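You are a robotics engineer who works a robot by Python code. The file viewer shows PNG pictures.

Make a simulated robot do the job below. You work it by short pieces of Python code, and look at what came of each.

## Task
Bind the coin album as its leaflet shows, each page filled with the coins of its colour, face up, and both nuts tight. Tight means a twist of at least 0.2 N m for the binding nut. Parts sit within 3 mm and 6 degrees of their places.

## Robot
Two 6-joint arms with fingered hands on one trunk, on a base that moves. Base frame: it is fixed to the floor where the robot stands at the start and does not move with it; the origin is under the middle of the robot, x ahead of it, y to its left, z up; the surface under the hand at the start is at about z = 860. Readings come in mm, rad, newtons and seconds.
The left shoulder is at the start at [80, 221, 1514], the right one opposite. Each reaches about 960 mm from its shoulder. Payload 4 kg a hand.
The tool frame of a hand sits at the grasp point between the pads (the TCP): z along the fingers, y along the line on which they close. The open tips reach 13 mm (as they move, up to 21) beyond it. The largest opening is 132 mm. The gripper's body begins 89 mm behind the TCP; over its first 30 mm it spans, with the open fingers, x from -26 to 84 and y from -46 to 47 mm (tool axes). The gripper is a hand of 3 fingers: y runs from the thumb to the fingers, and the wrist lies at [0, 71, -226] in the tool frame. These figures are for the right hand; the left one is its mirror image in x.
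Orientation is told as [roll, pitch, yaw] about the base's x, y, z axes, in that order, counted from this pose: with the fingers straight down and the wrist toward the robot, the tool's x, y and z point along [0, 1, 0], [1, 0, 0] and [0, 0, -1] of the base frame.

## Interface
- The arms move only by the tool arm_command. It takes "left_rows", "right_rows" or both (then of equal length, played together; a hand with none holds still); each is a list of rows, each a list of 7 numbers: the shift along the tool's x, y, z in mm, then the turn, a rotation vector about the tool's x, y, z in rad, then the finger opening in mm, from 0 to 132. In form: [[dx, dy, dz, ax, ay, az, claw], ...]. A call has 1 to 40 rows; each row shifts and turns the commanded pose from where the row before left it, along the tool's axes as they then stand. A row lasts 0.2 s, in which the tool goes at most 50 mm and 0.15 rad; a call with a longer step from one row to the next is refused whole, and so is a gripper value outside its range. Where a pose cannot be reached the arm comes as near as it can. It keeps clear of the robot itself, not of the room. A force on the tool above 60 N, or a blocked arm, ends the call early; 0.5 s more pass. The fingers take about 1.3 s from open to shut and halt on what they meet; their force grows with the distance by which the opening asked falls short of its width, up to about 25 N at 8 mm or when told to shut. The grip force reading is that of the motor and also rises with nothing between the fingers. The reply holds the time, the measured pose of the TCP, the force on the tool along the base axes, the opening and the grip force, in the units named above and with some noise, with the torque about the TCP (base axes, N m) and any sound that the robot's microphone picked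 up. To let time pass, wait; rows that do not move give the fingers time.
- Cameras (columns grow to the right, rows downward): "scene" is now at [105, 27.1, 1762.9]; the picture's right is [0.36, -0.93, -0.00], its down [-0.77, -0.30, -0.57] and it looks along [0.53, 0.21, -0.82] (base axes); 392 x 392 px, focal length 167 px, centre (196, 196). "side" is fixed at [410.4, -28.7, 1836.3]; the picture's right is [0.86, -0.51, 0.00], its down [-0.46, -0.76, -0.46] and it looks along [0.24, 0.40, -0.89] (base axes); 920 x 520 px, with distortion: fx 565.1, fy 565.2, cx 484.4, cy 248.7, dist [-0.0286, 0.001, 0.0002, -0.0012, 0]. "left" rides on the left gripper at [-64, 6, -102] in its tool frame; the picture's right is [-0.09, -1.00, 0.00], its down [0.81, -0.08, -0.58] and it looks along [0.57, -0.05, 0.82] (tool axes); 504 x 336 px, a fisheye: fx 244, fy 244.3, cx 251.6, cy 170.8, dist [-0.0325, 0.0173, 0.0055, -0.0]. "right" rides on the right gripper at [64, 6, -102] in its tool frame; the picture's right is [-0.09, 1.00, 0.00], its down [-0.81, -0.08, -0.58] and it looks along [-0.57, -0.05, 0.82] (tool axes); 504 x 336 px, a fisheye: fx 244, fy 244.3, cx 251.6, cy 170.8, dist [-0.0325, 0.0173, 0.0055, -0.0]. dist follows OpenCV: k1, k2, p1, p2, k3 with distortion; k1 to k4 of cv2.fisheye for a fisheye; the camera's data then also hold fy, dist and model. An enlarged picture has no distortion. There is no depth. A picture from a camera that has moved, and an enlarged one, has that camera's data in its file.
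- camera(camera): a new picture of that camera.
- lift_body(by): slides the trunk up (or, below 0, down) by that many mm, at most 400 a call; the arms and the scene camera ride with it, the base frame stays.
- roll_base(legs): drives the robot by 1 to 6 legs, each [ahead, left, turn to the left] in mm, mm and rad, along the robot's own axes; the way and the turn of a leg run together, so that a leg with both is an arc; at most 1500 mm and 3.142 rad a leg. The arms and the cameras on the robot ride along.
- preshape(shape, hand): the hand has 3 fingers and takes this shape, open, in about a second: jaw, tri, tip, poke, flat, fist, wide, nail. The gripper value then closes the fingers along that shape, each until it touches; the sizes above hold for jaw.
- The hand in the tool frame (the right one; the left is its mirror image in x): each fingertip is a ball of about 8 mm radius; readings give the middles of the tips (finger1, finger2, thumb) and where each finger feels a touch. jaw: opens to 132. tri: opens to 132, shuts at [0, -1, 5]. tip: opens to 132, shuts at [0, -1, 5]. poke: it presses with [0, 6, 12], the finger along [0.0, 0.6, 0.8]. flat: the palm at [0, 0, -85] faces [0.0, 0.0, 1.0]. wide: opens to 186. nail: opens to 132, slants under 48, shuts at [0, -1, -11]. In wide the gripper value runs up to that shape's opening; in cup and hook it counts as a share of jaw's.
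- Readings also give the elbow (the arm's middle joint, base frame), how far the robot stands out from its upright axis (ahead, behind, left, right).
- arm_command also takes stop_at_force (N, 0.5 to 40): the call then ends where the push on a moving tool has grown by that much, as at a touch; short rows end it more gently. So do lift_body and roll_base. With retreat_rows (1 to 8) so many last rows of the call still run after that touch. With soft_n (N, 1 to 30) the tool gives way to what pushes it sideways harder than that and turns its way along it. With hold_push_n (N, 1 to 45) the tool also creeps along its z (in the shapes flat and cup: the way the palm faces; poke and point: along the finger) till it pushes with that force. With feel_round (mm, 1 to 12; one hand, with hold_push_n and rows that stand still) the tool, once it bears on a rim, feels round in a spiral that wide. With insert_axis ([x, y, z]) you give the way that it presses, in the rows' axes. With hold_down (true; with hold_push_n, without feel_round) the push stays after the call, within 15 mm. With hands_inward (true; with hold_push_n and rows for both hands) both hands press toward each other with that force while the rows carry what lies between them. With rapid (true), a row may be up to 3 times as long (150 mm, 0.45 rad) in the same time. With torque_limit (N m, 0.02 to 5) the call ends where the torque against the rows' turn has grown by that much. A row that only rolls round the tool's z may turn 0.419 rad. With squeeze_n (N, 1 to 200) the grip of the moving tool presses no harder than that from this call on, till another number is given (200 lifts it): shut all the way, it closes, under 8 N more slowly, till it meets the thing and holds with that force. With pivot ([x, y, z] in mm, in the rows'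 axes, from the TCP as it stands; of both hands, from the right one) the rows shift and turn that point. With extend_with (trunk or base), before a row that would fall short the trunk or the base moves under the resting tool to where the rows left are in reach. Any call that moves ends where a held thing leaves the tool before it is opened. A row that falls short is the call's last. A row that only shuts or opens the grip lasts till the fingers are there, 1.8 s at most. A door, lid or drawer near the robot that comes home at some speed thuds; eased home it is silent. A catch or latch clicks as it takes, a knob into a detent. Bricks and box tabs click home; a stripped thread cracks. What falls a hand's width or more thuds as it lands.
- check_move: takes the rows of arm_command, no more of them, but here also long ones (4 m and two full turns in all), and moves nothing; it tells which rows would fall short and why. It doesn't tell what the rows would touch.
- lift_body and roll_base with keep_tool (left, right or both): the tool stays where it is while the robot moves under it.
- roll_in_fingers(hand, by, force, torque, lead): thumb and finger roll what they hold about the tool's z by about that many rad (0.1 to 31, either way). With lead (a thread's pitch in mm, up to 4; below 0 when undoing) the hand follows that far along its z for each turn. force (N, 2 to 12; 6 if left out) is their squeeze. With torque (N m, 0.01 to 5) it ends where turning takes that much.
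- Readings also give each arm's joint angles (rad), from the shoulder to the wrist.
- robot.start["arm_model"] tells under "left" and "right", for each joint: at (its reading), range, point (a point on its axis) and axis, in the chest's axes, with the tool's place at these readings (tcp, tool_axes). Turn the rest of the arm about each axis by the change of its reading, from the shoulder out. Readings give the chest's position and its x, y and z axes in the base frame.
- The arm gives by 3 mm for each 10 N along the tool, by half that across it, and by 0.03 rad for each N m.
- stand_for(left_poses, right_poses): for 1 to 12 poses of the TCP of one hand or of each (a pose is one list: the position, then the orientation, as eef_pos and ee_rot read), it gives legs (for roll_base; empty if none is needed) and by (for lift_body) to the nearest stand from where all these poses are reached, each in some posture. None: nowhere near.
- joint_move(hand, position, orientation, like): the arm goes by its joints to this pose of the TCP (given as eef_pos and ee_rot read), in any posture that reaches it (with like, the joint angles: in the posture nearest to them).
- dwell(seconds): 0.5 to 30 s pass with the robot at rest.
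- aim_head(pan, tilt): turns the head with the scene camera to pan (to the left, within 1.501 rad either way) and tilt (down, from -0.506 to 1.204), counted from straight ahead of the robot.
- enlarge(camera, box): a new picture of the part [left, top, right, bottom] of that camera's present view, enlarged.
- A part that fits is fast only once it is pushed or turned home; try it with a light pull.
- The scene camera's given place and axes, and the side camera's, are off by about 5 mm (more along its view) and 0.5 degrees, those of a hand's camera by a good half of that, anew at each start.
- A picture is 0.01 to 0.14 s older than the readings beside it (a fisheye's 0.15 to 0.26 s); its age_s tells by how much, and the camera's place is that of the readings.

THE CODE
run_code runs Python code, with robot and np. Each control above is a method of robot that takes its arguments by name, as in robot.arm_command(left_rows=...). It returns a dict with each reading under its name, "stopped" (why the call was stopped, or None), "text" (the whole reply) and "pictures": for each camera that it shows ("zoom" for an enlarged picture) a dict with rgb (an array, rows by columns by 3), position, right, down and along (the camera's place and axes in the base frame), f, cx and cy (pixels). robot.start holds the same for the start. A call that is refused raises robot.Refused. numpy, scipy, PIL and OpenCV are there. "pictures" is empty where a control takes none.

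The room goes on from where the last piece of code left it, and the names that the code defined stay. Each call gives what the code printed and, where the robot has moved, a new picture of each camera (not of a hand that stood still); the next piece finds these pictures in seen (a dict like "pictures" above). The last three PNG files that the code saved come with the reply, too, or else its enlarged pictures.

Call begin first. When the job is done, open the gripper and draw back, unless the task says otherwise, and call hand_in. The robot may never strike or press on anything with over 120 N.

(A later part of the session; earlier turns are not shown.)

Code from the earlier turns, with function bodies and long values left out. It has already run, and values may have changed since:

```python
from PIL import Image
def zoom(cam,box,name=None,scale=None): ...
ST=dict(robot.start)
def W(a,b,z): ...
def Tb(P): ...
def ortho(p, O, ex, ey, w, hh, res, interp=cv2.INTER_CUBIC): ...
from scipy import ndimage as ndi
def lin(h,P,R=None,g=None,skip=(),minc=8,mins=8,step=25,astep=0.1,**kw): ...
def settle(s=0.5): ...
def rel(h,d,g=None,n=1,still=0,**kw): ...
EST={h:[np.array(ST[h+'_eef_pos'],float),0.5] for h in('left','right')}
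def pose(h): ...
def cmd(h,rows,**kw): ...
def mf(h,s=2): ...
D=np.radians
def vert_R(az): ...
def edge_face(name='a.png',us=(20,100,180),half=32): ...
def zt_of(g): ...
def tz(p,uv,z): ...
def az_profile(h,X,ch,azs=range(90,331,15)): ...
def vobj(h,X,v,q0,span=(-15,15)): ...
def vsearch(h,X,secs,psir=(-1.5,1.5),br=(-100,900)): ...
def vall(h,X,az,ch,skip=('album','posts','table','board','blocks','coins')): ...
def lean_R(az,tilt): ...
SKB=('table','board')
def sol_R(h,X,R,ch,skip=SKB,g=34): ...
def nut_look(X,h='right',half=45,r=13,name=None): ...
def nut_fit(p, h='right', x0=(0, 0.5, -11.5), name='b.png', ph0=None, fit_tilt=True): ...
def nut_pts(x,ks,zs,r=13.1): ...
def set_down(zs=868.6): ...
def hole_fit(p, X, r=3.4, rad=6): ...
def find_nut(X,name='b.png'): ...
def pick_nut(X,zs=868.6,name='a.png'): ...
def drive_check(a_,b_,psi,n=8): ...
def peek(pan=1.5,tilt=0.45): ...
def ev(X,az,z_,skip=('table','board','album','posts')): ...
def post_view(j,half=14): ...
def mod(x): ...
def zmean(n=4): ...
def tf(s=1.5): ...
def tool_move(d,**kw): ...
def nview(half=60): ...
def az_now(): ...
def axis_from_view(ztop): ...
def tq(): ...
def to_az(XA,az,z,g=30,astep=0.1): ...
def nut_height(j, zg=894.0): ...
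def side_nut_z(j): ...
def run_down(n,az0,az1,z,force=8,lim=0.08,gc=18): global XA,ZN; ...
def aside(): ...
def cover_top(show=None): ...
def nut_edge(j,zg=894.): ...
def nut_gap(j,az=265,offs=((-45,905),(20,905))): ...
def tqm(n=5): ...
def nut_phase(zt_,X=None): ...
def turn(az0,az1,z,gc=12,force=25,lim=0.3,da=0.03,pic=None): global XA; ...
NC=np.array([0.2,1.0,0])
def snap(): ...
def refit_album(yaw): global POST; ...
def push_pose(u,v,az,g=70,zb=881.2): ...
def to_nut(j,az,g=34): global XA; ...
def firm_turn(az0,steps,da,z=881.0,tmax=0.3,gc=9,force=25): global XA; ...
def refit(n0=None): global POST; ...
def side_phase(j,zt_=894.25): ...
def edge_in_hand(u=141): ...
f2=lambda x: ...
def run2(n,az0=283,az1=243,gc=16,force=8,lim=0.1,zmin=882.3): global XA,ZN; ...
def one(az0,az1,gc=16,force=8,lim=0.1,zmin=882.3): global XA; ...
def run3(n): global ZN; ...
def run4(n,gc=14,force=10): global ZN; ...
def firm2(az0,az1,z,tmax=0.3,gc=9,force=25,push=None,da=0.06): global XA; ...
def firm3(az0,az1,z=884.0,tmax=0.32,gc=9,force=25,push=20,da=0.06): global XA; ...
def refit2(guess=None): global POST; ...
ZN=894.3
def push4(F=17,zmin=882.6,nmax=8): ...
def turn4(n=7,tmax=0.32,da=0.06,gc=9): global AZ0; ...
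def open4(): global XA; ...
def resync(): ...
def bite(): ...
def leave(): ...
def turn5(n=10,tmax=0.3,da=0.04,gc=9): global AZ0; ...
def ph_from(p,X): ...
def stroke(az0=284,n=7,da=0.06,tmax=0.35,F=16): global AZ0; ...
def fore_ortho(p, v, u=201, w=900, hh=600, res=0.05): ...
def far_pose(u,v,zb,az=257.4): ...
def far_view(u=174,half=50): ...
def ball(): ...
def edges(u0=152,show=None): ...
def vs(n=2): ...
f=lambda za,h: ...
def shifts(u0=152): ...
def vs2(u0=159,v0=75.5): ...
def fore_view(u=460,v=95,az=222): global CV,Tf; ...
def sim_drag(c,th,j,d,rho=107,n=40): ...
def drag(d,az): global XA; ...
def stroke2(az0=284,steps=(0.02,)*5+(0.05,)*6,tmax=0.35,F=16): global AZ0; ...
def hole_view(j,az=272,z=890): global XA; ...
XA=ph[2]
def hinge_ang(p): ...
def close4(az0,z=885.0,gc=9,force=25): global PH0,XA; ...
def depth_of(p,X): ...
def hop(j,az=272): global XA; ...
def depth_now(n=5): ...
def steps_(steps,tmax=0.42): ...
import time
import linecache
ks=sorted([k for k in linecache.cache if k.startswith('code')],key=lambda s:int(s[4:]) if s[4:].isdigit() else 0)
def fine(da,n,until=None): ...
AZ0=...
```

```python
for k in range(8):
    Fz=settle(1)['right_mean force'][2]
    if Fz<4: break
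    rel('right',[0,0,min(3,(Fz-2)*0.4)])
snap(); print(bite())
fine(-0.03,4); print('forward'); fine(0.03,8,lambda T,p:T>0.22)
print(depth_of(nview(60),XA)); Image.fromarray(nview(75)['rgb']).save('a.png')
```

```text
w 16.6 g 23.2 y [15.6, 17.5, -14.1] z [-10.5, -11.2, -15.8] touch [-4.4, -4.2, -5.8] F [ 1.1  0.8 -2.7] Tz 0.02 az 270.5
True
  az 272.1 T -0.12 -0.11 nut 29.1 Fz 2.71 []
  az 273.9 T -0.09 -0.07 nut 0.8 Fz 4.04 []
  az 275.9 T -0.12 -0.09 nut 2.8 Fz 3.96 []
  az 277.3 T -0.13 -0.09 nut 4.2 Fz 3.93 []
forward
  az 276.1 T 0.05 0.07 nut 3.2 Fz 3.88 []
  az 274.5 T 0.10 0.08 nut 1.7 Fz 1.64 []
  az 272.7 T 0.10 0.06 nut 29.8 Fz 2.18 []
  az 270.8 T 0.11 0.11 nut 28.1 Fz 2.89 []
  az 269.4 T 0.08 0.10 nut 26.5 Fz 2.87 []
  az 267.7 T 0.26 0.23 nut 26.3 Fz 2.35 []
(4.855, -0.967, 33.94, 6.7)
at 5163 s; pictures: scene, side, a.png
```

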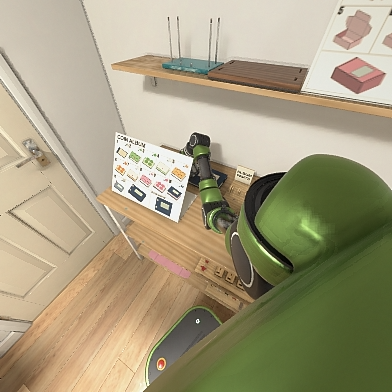

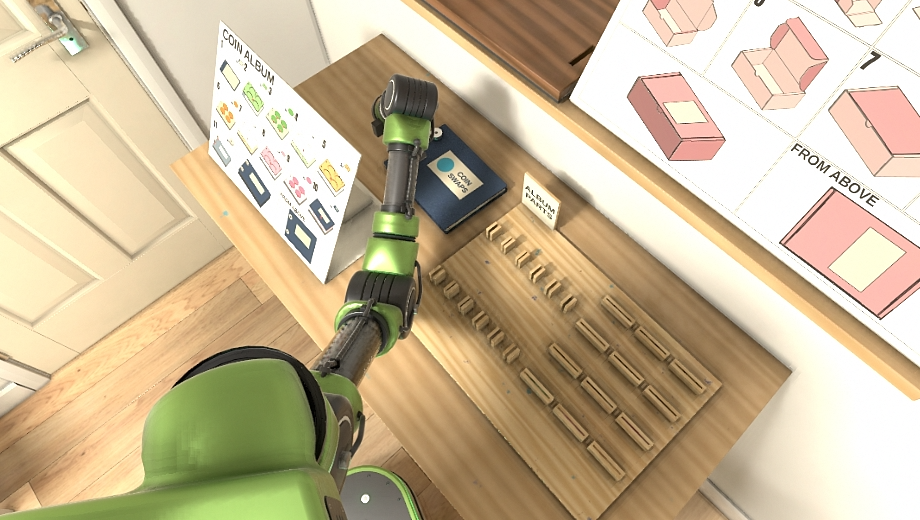

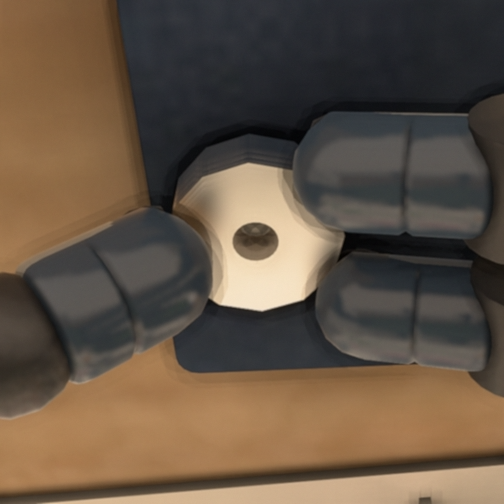

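```python
open4(); resync()
for k in ks:
    n=int(k[4:])
    if 357<=n<=369:
        L=linecache.cache[k][2]; out=[]
        for l in L:
            if l.startswith('Image'): continue
            out.append(l.rstrip()[:260])
        print('##',n,('\n'.join(out))[:1100])
```

```text
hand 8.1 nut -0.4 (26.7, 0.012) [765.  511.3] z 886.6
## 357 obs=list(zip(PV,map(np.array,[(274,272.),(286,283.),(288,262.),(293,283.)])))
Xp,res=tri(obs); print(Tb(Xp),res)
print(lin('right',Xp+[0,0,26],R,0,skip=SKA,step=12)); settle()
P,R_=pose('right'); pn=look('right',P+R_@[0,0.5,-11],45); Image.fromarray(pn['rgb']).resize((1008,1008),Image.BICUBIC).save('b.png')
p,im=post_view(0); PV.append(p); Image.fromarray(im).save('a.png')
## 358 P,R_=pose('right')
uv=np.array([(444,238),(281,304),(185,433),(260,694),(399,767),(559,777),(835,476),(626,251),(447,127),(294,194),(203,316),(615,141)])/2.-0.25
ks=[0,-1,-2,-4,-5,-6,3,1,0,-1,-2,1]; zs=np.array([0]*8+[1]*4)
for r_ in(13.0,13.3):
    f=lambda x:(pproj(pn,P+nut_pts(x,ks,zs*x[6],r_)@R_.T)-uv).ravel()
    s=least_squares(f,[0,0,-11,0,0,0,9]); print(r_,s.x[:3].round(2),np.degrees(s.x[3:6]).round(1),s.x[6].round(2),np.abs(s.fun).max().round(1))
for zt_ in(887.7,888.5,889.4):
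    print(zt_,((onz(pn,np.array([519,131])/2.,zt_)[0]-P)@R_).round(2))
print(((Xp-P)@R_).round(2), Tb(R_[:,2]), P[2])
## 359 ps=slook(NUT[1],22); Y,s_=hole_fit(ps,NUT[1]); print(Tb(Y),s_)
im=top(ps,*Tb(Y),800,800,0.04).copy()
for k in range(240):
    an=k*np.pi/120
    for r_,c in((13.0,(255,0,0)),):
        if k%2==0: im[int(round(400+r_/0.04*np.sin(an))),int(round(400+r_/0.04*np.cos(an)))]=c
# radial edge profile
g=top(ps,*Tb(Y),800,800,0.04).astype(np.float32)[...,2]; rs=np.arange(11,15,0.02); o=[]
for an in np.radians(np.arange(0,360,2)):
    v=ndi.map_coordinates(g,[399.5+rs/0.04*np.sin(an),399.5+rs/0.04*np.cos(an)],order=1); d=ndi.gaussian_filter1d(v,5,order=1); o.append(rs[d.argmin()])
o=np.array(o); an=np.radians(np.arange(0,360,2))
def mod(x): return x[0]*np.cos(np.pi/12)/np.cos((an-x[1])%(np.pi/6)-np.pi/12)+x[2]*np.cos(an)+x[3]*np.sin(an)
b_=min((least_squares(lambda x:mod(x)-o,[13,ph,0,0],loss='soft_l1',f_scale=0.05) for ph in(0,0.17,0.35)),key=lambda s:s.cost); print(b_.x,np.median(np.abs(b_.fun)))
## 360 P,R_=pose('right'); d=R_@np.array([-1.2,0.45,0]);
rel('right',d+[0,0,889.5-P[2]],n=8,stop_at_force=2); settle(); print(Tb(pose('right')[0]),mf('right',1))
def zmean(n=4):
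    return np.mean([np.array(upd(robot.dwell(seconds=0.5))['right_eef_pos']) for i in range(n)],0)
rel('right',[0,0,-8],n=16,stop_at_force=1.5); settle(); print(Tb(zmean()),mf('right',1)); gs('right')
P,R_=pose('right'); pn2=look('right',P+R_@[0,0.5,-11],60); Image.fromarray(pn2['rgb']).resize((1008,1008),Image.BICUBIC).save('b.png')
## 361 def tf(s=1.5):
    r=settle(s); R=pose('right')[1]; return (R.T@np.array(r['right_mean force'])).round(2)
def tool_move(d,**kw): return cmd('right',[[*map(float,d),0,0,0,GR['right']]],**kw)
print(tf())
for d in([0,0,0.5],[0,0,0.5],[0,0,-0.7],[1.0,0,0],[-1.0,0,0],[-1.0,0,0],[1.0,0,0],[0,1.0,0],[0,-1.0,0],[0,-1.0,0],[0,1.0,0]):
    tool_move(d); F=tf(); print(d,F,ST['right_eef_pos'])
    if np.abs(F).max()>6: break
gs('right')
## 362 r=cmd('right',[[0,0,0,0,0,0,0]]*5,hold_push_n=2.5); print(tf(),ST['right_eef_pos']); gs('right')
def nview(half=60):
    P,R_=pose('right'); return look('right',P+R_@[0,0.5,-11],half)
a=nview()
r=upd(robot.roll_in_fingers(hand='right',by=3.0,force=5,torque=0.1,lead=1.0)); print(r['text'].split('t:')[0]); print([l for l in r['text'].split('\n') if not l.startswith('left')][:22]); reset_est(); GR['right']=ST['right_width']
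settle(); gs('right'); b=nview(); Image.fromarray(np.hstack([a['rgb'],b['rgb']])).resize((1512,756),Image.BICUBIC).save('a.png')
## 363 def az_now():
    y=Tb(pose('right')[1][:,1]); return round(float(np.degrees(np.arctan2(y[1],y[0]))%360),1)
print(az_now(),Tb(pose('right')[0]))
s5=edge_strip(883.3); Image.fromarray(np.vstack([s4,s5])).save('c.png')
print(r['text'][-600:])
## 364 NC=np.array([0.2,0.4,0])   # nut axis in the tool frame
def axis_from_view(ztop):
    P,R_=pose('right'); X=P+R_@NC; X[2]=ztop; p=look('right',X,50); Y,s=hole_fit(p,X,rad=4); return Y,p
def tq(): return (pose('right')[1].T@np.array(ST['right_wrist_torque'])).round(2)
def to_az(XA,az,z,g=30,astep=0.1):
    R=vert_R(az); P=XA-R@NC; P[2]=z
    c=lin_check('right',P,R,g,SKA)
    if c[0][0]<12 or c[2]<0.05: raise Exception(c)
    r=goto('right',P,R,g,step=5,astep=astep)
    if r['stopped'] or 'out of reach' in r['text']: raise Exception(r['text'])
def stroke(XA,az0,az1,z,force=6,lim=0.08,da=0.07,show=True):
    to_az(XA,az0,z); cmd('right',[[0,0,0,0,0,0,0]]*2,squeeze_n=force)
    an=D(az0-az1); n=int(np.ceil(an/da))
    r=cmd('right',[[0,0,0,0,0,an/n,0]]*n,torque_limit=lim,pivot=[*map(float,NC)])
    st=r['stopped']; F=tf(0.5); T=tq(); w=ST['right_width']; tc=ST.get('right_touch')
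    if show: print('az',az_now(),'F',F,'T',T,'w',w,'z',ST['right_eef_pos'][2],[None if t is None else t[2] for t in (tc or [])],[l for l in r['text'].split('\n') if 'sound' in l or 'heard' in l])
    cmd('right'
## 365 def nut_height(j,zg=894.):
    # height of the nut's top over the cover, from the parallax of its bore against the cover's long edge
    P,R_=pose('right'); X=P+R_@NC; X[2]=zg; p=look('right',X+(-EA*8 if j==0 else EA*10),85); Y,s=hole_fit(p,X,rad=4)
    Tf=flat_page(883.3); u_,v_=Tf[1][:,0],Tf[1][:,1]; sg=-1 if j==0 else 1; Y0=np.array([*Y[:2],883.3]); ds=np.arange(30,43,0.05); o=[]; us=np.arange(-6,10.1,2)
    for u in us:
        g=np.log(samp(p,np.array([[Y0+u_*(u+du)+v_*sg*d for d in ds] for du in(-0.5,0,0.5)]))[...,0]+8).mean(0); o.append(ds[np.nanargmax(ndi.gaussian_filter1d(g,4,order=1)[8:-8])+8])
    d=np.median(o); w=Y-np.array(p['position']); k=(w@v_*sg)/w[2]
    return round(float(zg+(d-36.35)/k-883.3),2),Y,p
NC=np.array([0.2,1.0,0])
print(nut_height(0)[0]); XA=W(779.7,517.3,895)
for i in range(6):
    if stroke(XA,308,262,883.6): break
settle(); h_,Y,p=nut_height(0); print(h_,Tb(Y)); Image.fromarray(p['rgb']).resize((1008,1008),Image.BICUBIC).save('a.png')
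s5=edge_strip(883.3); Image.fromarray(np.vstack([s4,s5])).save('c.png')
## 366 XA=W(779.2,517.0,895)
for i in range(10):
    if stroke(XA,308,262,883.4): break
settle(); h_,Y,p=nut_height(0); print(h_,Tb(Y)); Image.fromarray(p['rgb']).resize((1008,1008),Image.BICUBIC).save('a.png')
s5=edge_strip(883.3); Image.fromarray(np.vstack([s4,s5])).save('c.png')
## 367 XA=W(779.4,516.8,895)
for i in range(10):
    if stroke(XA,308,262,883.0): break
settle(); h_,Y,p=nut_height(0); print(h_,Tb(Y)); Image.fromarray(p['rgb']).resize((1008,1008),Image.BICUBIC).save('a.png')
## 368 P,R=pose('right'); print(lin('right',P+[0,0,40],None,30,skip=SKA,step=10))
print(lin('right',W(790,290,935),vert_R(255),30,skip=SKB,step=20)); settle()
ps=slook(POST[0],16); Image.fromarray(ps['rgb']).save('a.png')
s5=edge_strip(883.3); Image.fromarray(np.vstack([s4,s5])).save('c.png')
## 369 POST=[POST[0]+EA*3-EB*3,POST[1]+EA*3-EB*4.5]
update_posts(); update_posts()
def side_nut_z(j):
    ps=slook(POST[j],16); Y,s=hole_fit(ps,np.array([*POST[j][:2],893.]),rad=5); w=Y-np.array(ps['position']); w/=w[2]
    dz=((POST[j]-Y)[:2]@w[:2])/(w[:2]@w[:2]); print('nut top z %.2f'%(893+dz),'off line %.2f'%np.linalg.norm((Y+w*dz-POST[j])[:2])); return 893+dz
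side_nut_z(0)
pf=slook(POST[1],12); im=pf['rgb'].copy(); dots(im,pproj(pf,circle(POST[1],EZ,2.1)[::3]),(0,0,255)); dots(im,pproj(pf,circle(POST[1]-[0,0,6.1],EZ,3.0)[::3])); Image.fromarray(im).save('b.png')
at 5168 s; pictures: scene, right, side, a.png
```

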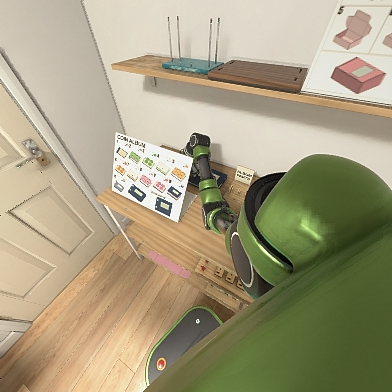

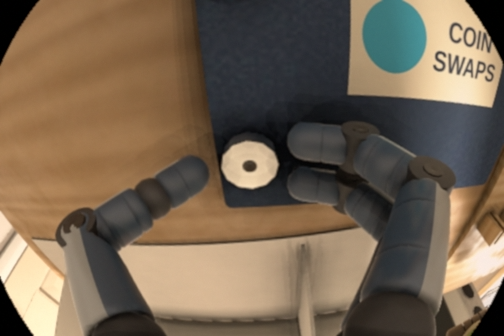

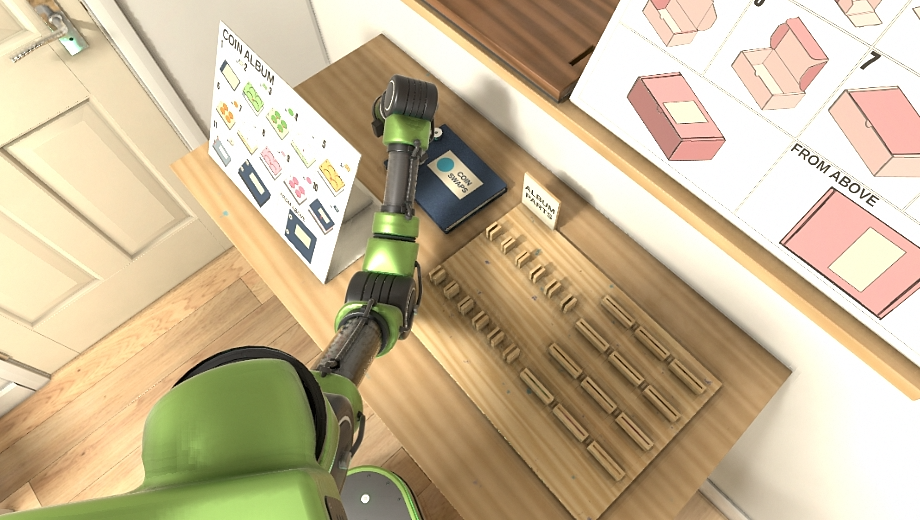

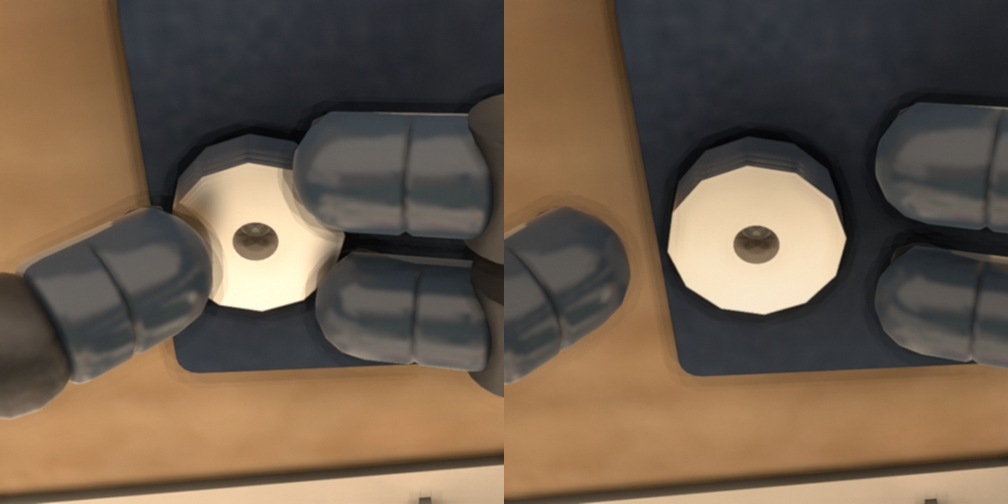

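```python
import io,contextlib
NLOG=[]; NANG=0.0; NPH=26.3   # running nut angle (tightening positive, 0 at the stop)
def log_stroke(az0,az1,F=5,da=0.12,tmax=0.3,quiet=False):
    global AZ0,NANG,NPH
    for k in range(3):
        with contextlib.redirect_stdout(io.StringIO()): resync(); close4(az0,885.0)
        if bite(): break
        print('no bite, again'); cmd('right',[[0,0,0,0,0,0,g] for g in(24,35,35)])
    else: return False
    with contextlib.redirect_stdout(io.StringIO()): push4(F=F,nmax=12)
    AZ0=az_now(); X=np.array([*XA[:2],ZN]); n=int(np.ceil(abs(D(az0-az1))/da)); d=D(az0-az1)/n; out=[]; ok=True
    def book(ph):
        global NANG,NPH
        NANG+=(NPH-ph+15)%30-15; NPH=ph
    book(ph_from(nview(60),X)[0])
    for i in range(n):
        r=cmd('right',[[0,0,0,0,0,d/3,9]]*3,torque_limit=min(0.45,tmax),pivot=[*map(float,NC)]); snd=[l for l in r['text'].split('\n') if 'sound' in l or 'hear' in l or 'crack' in l]
        T1=-tq()[2]; T=-tqm(2)[2]; p=nview(60); book(ph_from(p,X)[0]); dp=depth_of(p,X)[0]; NLOG.append((NANG,T,dp,az_now(),np.sign(d))); out.append('%.0f:%.2f/%.2f/%.2f'%(NANG,T1,T,dp))
        if snd: print(snd)
        if abs(T)>tmax or r['stopped'] or snd or ST['right_width']<13.5 or ST['right_eef_pos'][2]<882.3: ok=False; break
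    with contextlib.redirect_stdout(io.StringIO()): open4(); resync()
    book(nut_phase(ZN,XA)[0]); print(' '.join(out),'| free %.0f'%NANG,Tb(XA)[:2].round(1),'edge %.1f'%hinge_ang(nview(60))); return ok
for i in range(3):
    if not log_stroke(256,296): break
```

```text
-6:-0.09/-0.07/4.85 -13:-0.09/-0.06/4.89 -20:-0.06/-0.07/4.90 -26:-0.08/-0.07/4.90 -33:-0.06/-0.06/4.92 -40:-0.02/-0.04/4.92 | free -40 [764.8 509.6] edge -3.7
-46:-0.03/-0.07/4.93 -53:-0.07/-0.05/4.96 -59:-0.03/-0.05/4.95 -66:-0.01/-0.05/5.00 -73:-0.02/-0.06/5.00 -80:-0.00/-0.04/5.01 | free -80 [767.5 512.2] edge -3.9
-85:-0.04/-0.02/5.05 -92:-0.03/-0.03/5.06 -98:-0.01/-0.02/5.05 -105:-0.03/-0.03/5.08 -111:-0.02/0.03/5.11 -117:-0.07/0.01/5.09 | free -114 [768.4 507.6] edge -1.7
at 5331 s; pictures: scene, right, side, a.png
```

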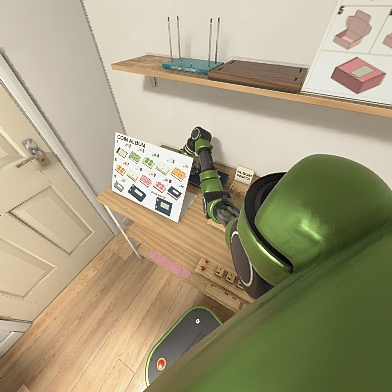

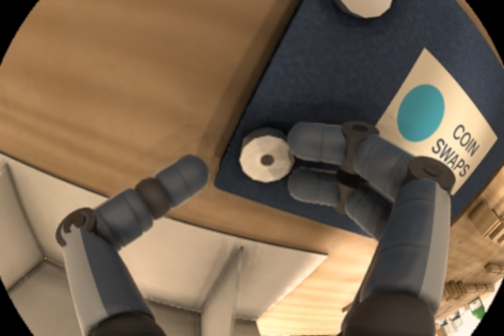

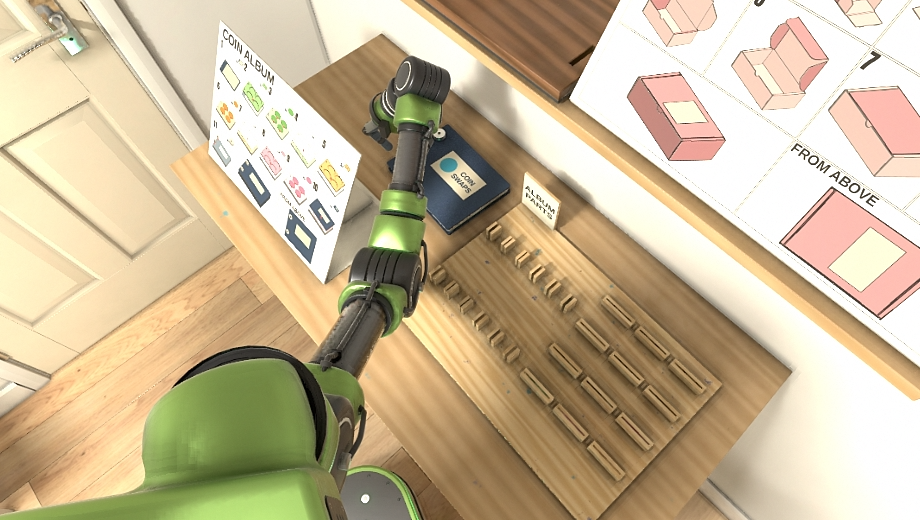

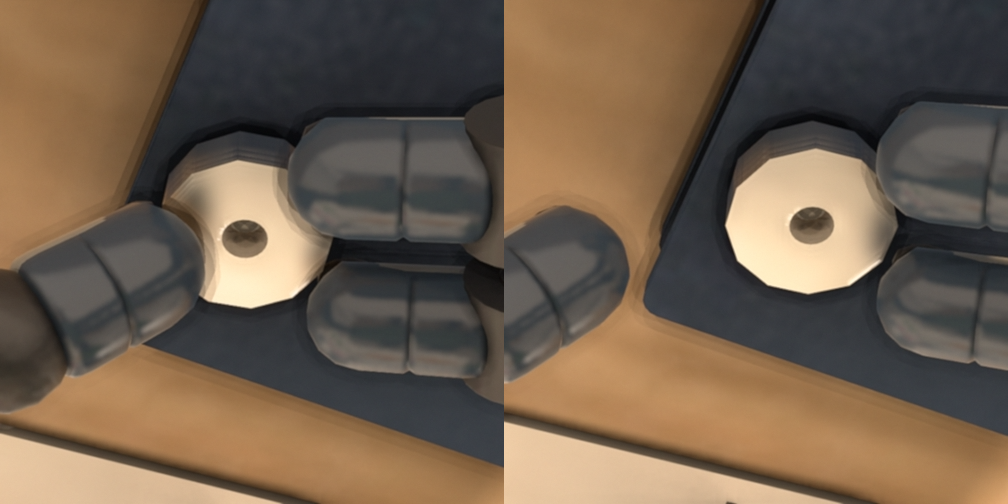

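```python
print(Tb(zmean(3)),mf('right',1))
rel('right',[0,0,6],n=2); settle(); resync(); leave()
refit2([XA+W(0,1,0),W(857,503,894)]); cover_top(); side_phase(0); side_phase(1)
Image.fromarray(zoom('side',[360,110,540,250])['rgb']).save('a.png'); fore_view(u=440,v=70,az=226)
```

```text
[767.764 514.066 891.767] [-0.167 -0.146  0.14 ]
((24.6, 'leaflet'), 413.8, 0.27)
((21.3, 'posts'), 414.2, 0.24)
((27.9, 'blocks'), 415.7, 0.16)
((22.9, 'blocks'), 416.1, 0.14)
[[769.8, 507.0, 889.4], [859.7, 500.1, 889.4]] spacing 90.21 yaw -4.40 centre [808.  415.8 860. ]
far edge offset: at holes -1.10, middle -0.61, fore -0.02; turn 0.32 deg (rms 0.04) | hinge offset -0.16 turn -0.02
phase 20.1 on album 24.5
phase 22.7 on album 27.1
((22.9, 'blocks'), 421.1, 0.17)
[438.983  66.648 168.838]
at 5354 s; pictures: scene, right, side, a.png, b.png
```

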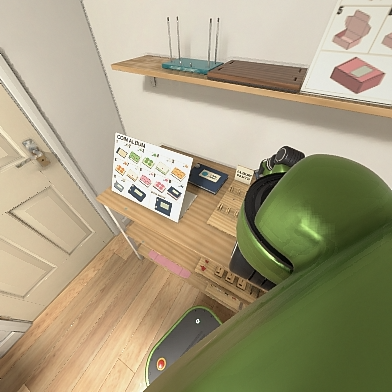

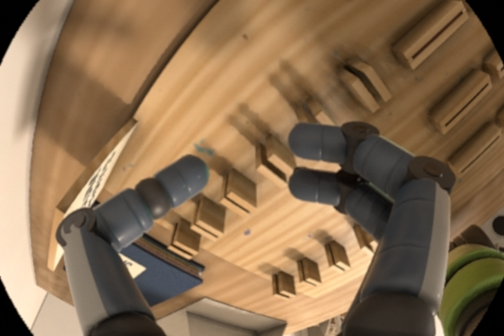

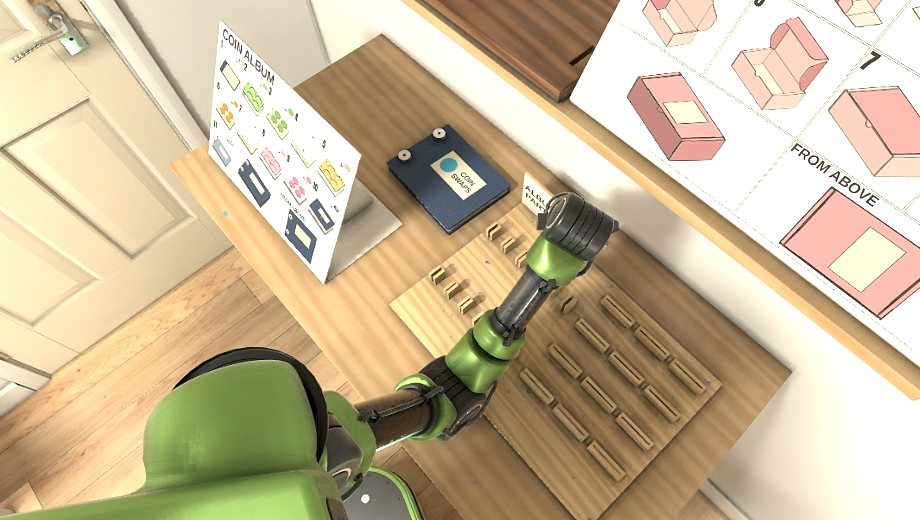

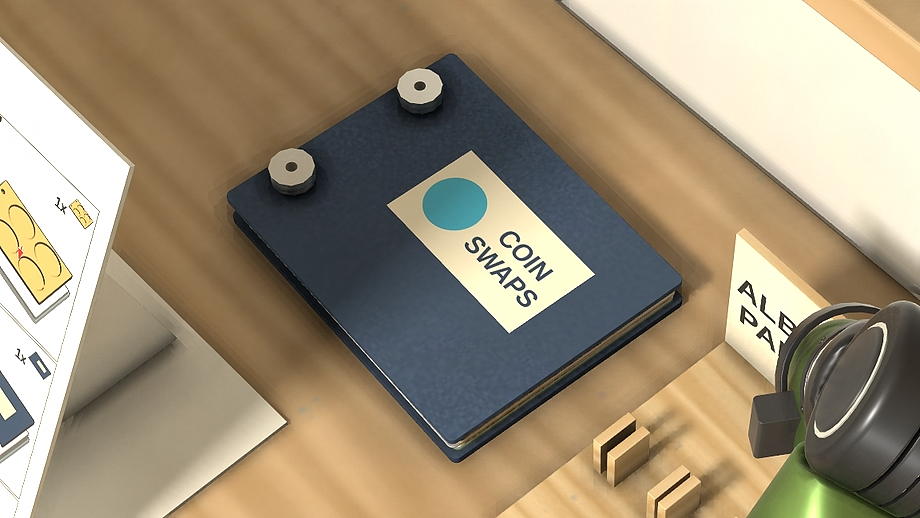

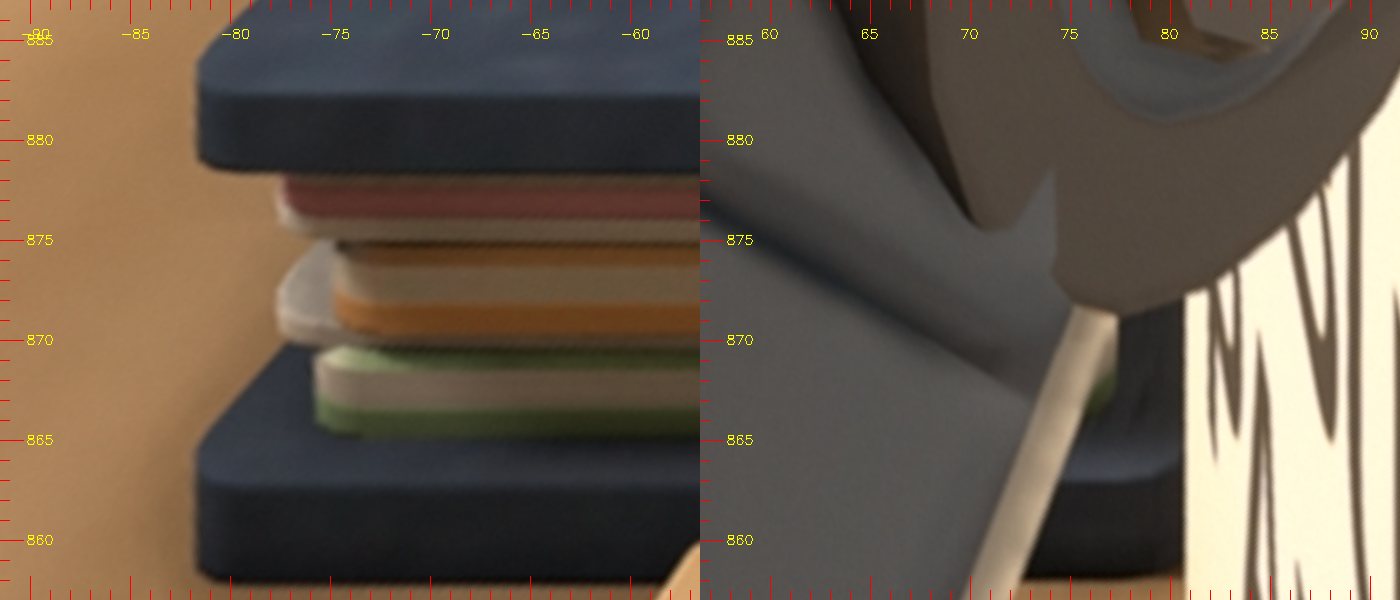

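```python
print(lin('right',W(770,240,938),vert_R(245),35,skip=SKB,step=20))
to_nut(0,285); resync(); print(NANG,NPH,nut_phase(ZN,XA)[0])
for i in range(2):
    if not log_stroke(294,256): break
```

```text
((23.2, 'blocks'), 416.0, 0.15)
(20.1, 0.011) [769.759 505.224 894.3  ]
-113.5 19.8 20.1
-106:0.03/0.01/5.11 -99:0.04/0.02/5.10 -94:0.06/0.02/5.07 -87:0.03/0.01/5.07 -81:0.07/0.04/5.08 -74:0.01/0.03/5.04 | free -75 [767.1 507.4] edge -4.7
-68:0.06/0.01/4.97 -62:0.03/0.01/5.00 -55:0.07/0.04/4.93 -49:0.07/0.04/4.93 -43:0.03/0.03/4.95 -37:0.08/0.03/4.91 | free -36 [770.8 507.1] edge -5.2
at 5466 s; pictures: scene, right, side, a.png
```

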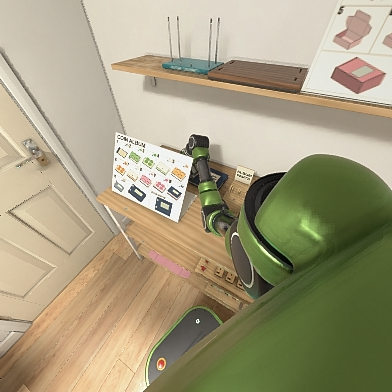

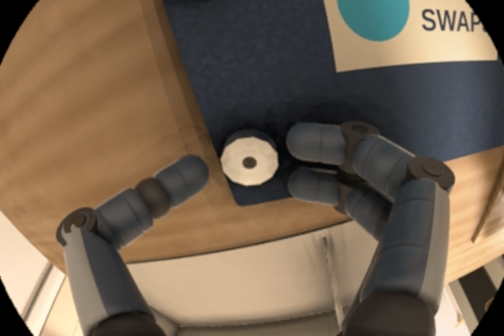

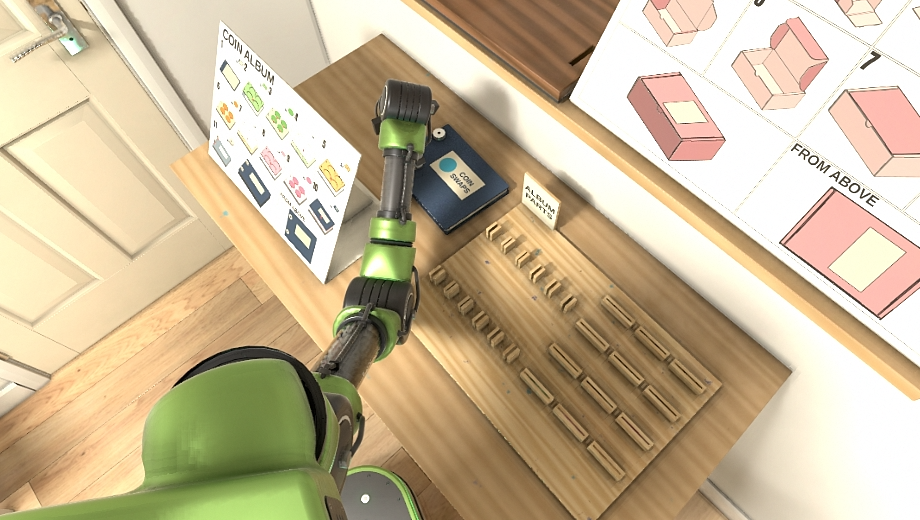

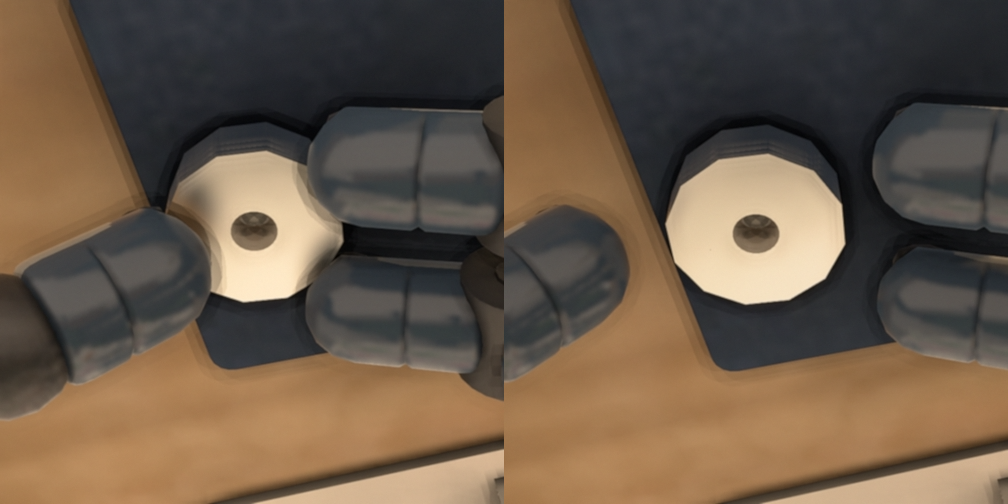

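```python
if log_stroke(284,258,F=8): log_stroke(288,258,F=12,da=0.07)
```

```text
-35:0.12/0.07/4.93 -30:0.08/0.08/4.91 -25:0.09/0.04/4.90 -23:-0.03/0.03/4.88 | free -24 [766.6 509.3] edge -3.8
-20:0.15/0.04/4.92 -17:0.13/0.04/4.93 -13:0.11/0.02/4.90 -9:0.12/0.06/4.88 -5:0.10/0.16/4.89 -2:0.13/0.12/4.91 1:0.34/0.31/4.89 | free -0 [768.1 510.1] edge -4.2
at 5591 s; pictures: scene, right, side, a.png
```

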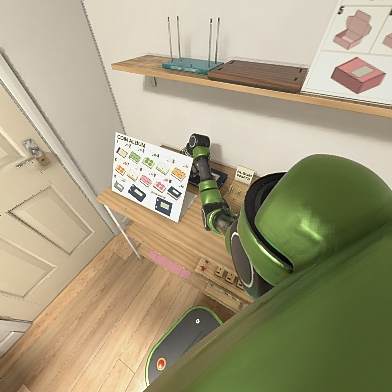

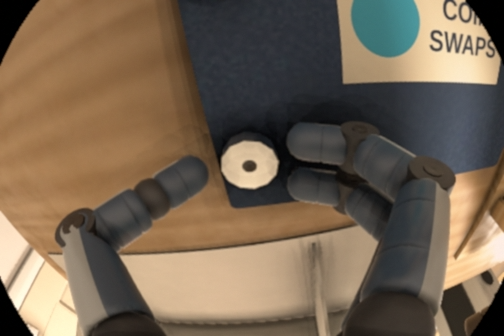

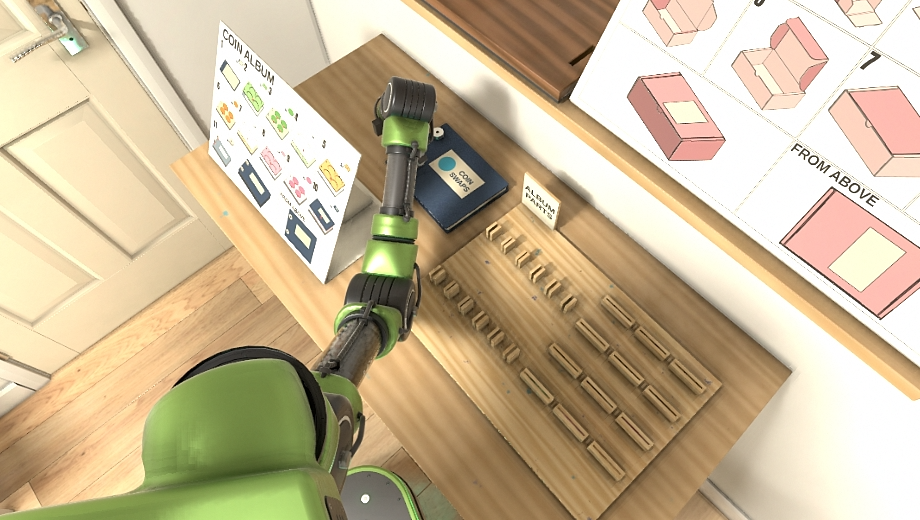

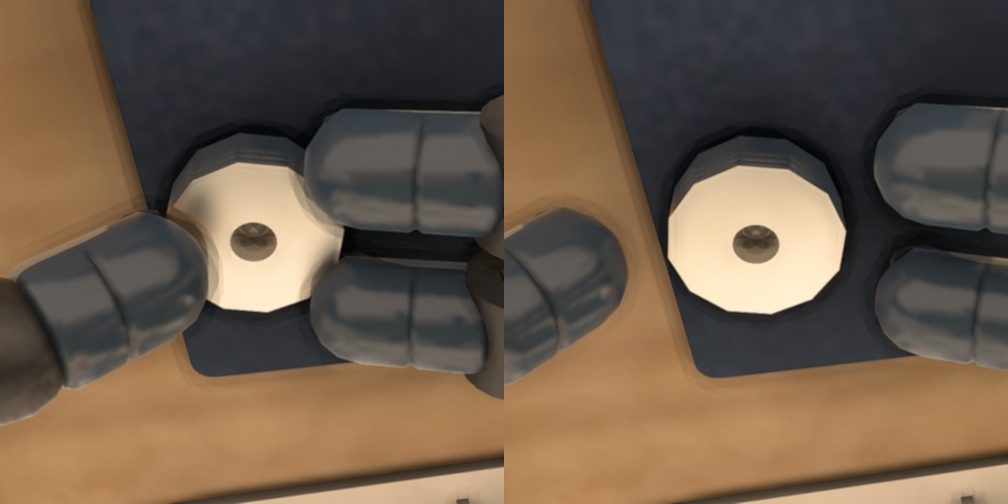

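```python
def depth2(p,X,exp):
    Y,s=hole_fit(p,X,rad=5); C=np.array(p['position'])-Y; e=C*[1,1,0]/np.linalg.norm(C[:2]); t=np.linalg.norm(C[:2])/C[2]
    im=ortho(p,Y,np.cross(e,[0,0,1.]),-e,40,600,0.015).astype(float); g=np.log(im.mean((1,2))+8); d=ndi.gaussian_filter1d(g,4,order=1); y=(np.arange(600)-300)*0.015
    def pk(sg,lo,hi):
        k=np.where((y>lo)&(y<hi))[0]; i=k[(sg*d[k]).argmax()]; return y[i]
    y0,y1=pk(-1,-3.8,-3.0),pk(1,3.0,3.8); c=(y0+y1)/2; ye=2.3-exp*t+c
    if ye<-2.9: return np.nan
    return round(float((2.3-(pk(-1,ye-0.35,ye+0.35)-c))/t),2)
DEP=4.88; XH=W(768,508,894.3); QL=[]
def quick(az0,az1,lim=0.16,gc=17,force=8,pitch=1.0,show=True):
    global XA,NANG,NPH,ZN,DEP
    z=ZN-11.0
    for k in range(3):
        to_az(XA,az0,z,g=34); settle(); EST['right']=[zmean(3),0.1]; ph=nut_phase(ZN,XA); P,R=pose('right'); e=ph[2]-(P+R@NC); b=XH-ph[2]; b[2]=0
        if abs(P[2]-z)<1.3 and np.linalg.norm(e[:2])<1.6: break
        XA=ph[2]+b*min(0.4,0.8/np.linalg.norm(b))
    NANG+=(NPH-ph[0]+15)%30-15; NPH=ph[0]; a0=az_now()
    cmd('right',[[0,0,0,0,0,0,g] for g in(24,gc,gc)],squeeze_n=force)
    an=D(az0-az1); k=int(np.ceil(abs(an)/0.07)); r=cmd('right',[[0,0,pitch*an/2/np.pi/k,0,0,an/k,gc]]*k,torque_limit=lim,pivot=[*map(float,NC)]); T=-tq()[2]; F=r['right_contact_force']; a1=az_now(); w=r['right_width']
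    snd=[l for l in r['text'].split('\n') if 'sound' in l or 'hear' in l or 'crack' in l]
    cmd('right',[[0,0,0,0,0,0,g] for g in(26,34,34)]); settle(); EST['right']=[zmean(2),0.1]; ph=nut_phase(ZN,XA); h=a0-a1; h0=h-np.sign(h)*7; d=h0+(NPH-ph[0]-h0+15)%30-15; NANG+=d; NPH=ph[0]
    ex=DEP-d*0.0028*(1 if DEP>4.95 else 0.6); dp=depth2(nview(60),ph[2],ex); DEP=ex if np.isnan(dp) else 0.3*ex+0.7*dp; ZN=894.3+DEP-4.85
    b=XH-ph[2]; b[2]=0; XA=ph[2]+b*min(0.4,0.8/np.linalg.norm(b)); QL.append((NANG,dp,T))
    if show: print('hand %.0f nut %.0f ang %.0f depth %s T %.2f'%(h,d,NANG,dp,T),F,w,Tb(ph[2])[:2].round(1),snd or '')
    return not(r['stopped'] or snd or abs(d-h)>12 or np.linalg.norm(b)>14)
t0=time.time()
for i in range(6):
    if not quick(254,298): break
print(time.time()-t0); Image.fromarray(nview(75)['rgb']).save('a.png')
```

```text
hand -44 nut -30 ang -30 depth 4.89 T -0.04 [-1.2, -2.8, 1.8] 18.3 [769.  510.8] 
28.765264749526978
at 5608 s; pictures: scene, right, side, a.png
```

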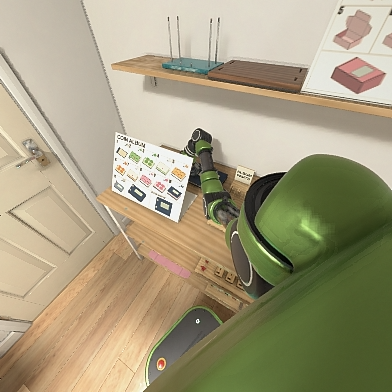

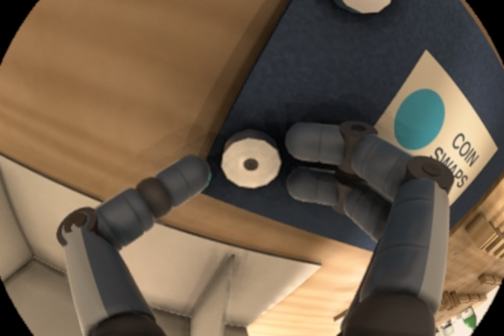

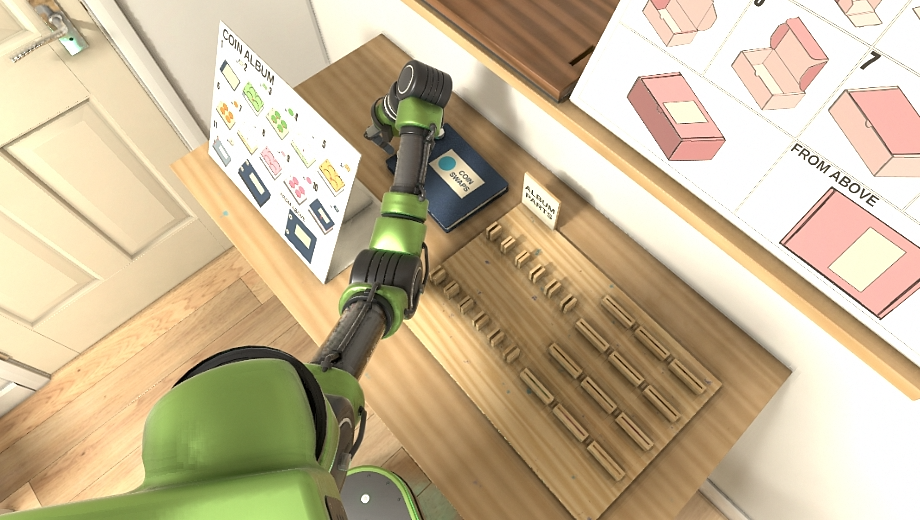

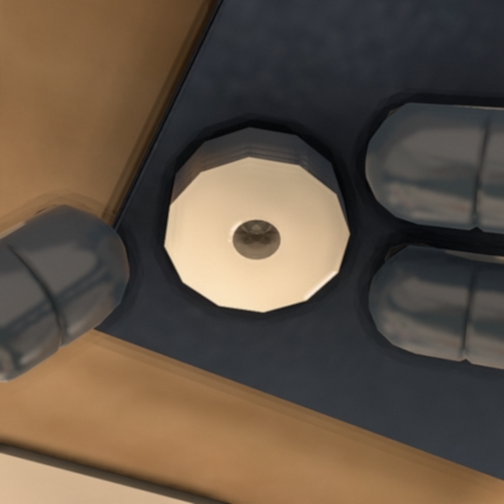

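```python
NANG=0.0
for i in range(2): log_stroke(256,296,F=3,da=0.2)
DEP=NLOG[-1][2]; ZN=894.3+DEP-4.85
for i in range(3):
    if not quick(254,298,gc=14,force=12): break
Image.fromarray(nview(75)['rgb']).save('a.png')
```

```text
-10:-0.10/-0.10/4.88 -20:-0.08/-0.06/4.91 -30:-0.05/-0.06/4.91 -39:0.00/-0.04/4.95 | free -40 [768.6 510.2] edge -4.0
-49:-0.03/-0.01/4.96 -59:-0.03/-0.03/4.97 -69:-0.02/-0.04/4.99 -79:0.00/0.01/5.00 | free -79 [770.4 512.4] edge nan
hand -44 nut -42 ang -121 depth 5.16 T -0.05 [0.6, -0.8, 0.2] 18.7 [772.2 510.9] 
hand -44 nut -43 ang -163 depth 5.24 T -0.00 [1.6, -1.3, 0.6] 18.0 [773.  511.4] 
hand -44 nut -42 ang -206 depth 5.4 T -0.02 [-1.4, 0.1, -0.3] 19.1 [772.9 511.9]
at 5736 s; pictures: scene, right, side, a.png
```

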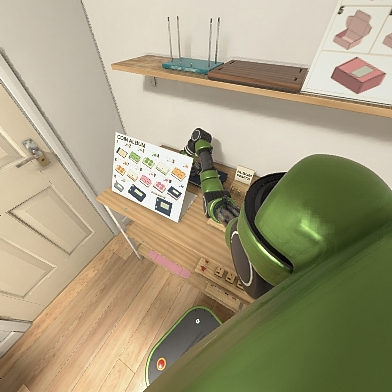

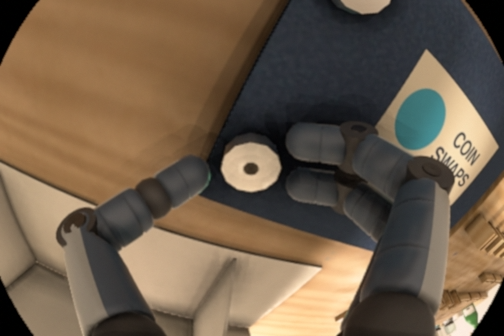

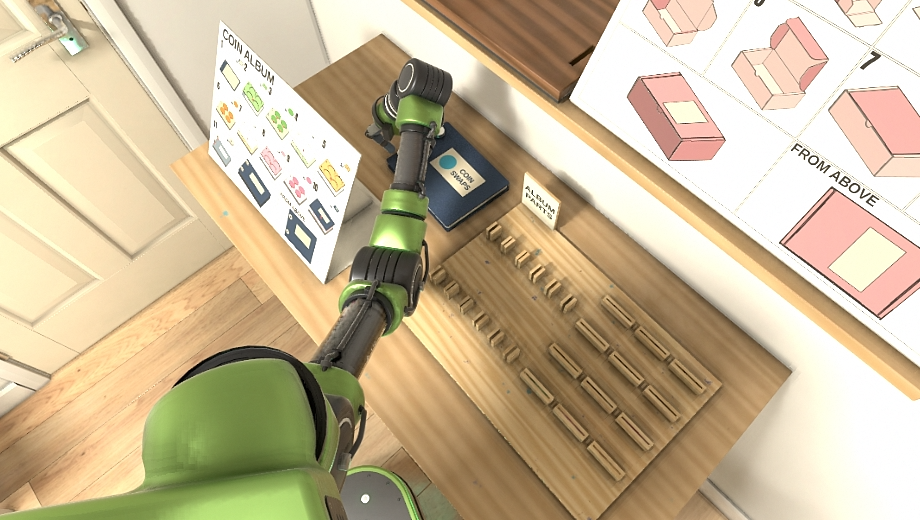

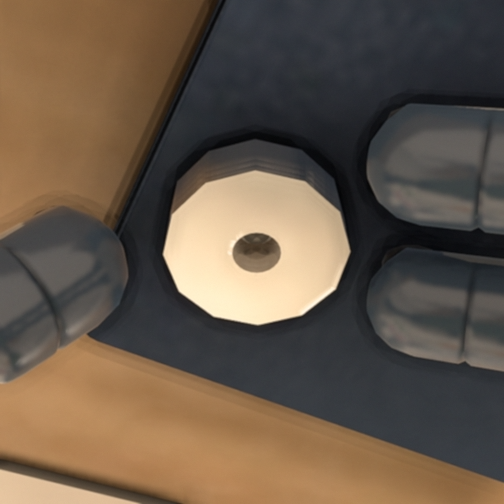

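```python
t0=time.time()
for i in range(12):
    if not quick(253,299,gc=14,force=12): print('halt'); break
print(time.time()-t0); Image.fromarray(nview(75)['rgb']).save('a.png')
```

```text
hand -46 nut -44 ang -249 depth 5.47 T 0.00 [2.0, -1.5, 2.7] 18.6 [773.6 511.7] 
hand -46 nut -44 ang -294 depth 5.58 T -0.04 [0.0, 2.1, -0.1] 17.4 [770.3 512.2] 
hand -46 nut -45 ang -339 depth 5.64 T -0.05 [-2.5, -0.6, 0.6] 17.1 [773.  510.3] 
hand -46 nut -44 ang -383 depth 5.85 T -0.04 [0.0, -0.8, 0.3] 18.7 [771.  510.9] 
hand -46 nut -44 ang -428 depth 6.06 T -0.06 [0.5, 0.8, 2.8] 18.7 [772.2 511.4] 
hand -46 nut -45 ang -472 depth 6.32 T -0.03 [0.1, 2.0, 1.5] 17.9 [770.8 510.7] 
hand -45 nut -44 ang -516 depth 6.57 T -0.04 [-0.5, 1.2, -1.1] 17.9 [771.4 510.3] 
hand -46 nut -45 ang -562 depth 6.62 T -0.01 [0.0, 0.8, 2.9] 18.9 [772.  511.1] 
hand -46 nut -44 ang -606 depth 6.77 T -0.01 [0.4, 1.6, 0.0] 18.3 [771.1 509.2] 
hand -46 nut -45 ang -651 depth 6.77 T -0.01 [0.4, 2.1, 0.4] 17.8 [772.4 510.5] 
hand -46 nut -46 ang -696 depth 7.11 T -0.02 [0.4, -3.1, 1.5] 17.7 [772.8 511.4] 
hand -46 nut -45 ang -742 depth 7.05 T -0.01 [0.1, 1.6, 2.6] 18.6 [771.9 512. ] 
276.2563145160675
at 5902 s; pictures: scene, side, a.png
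```

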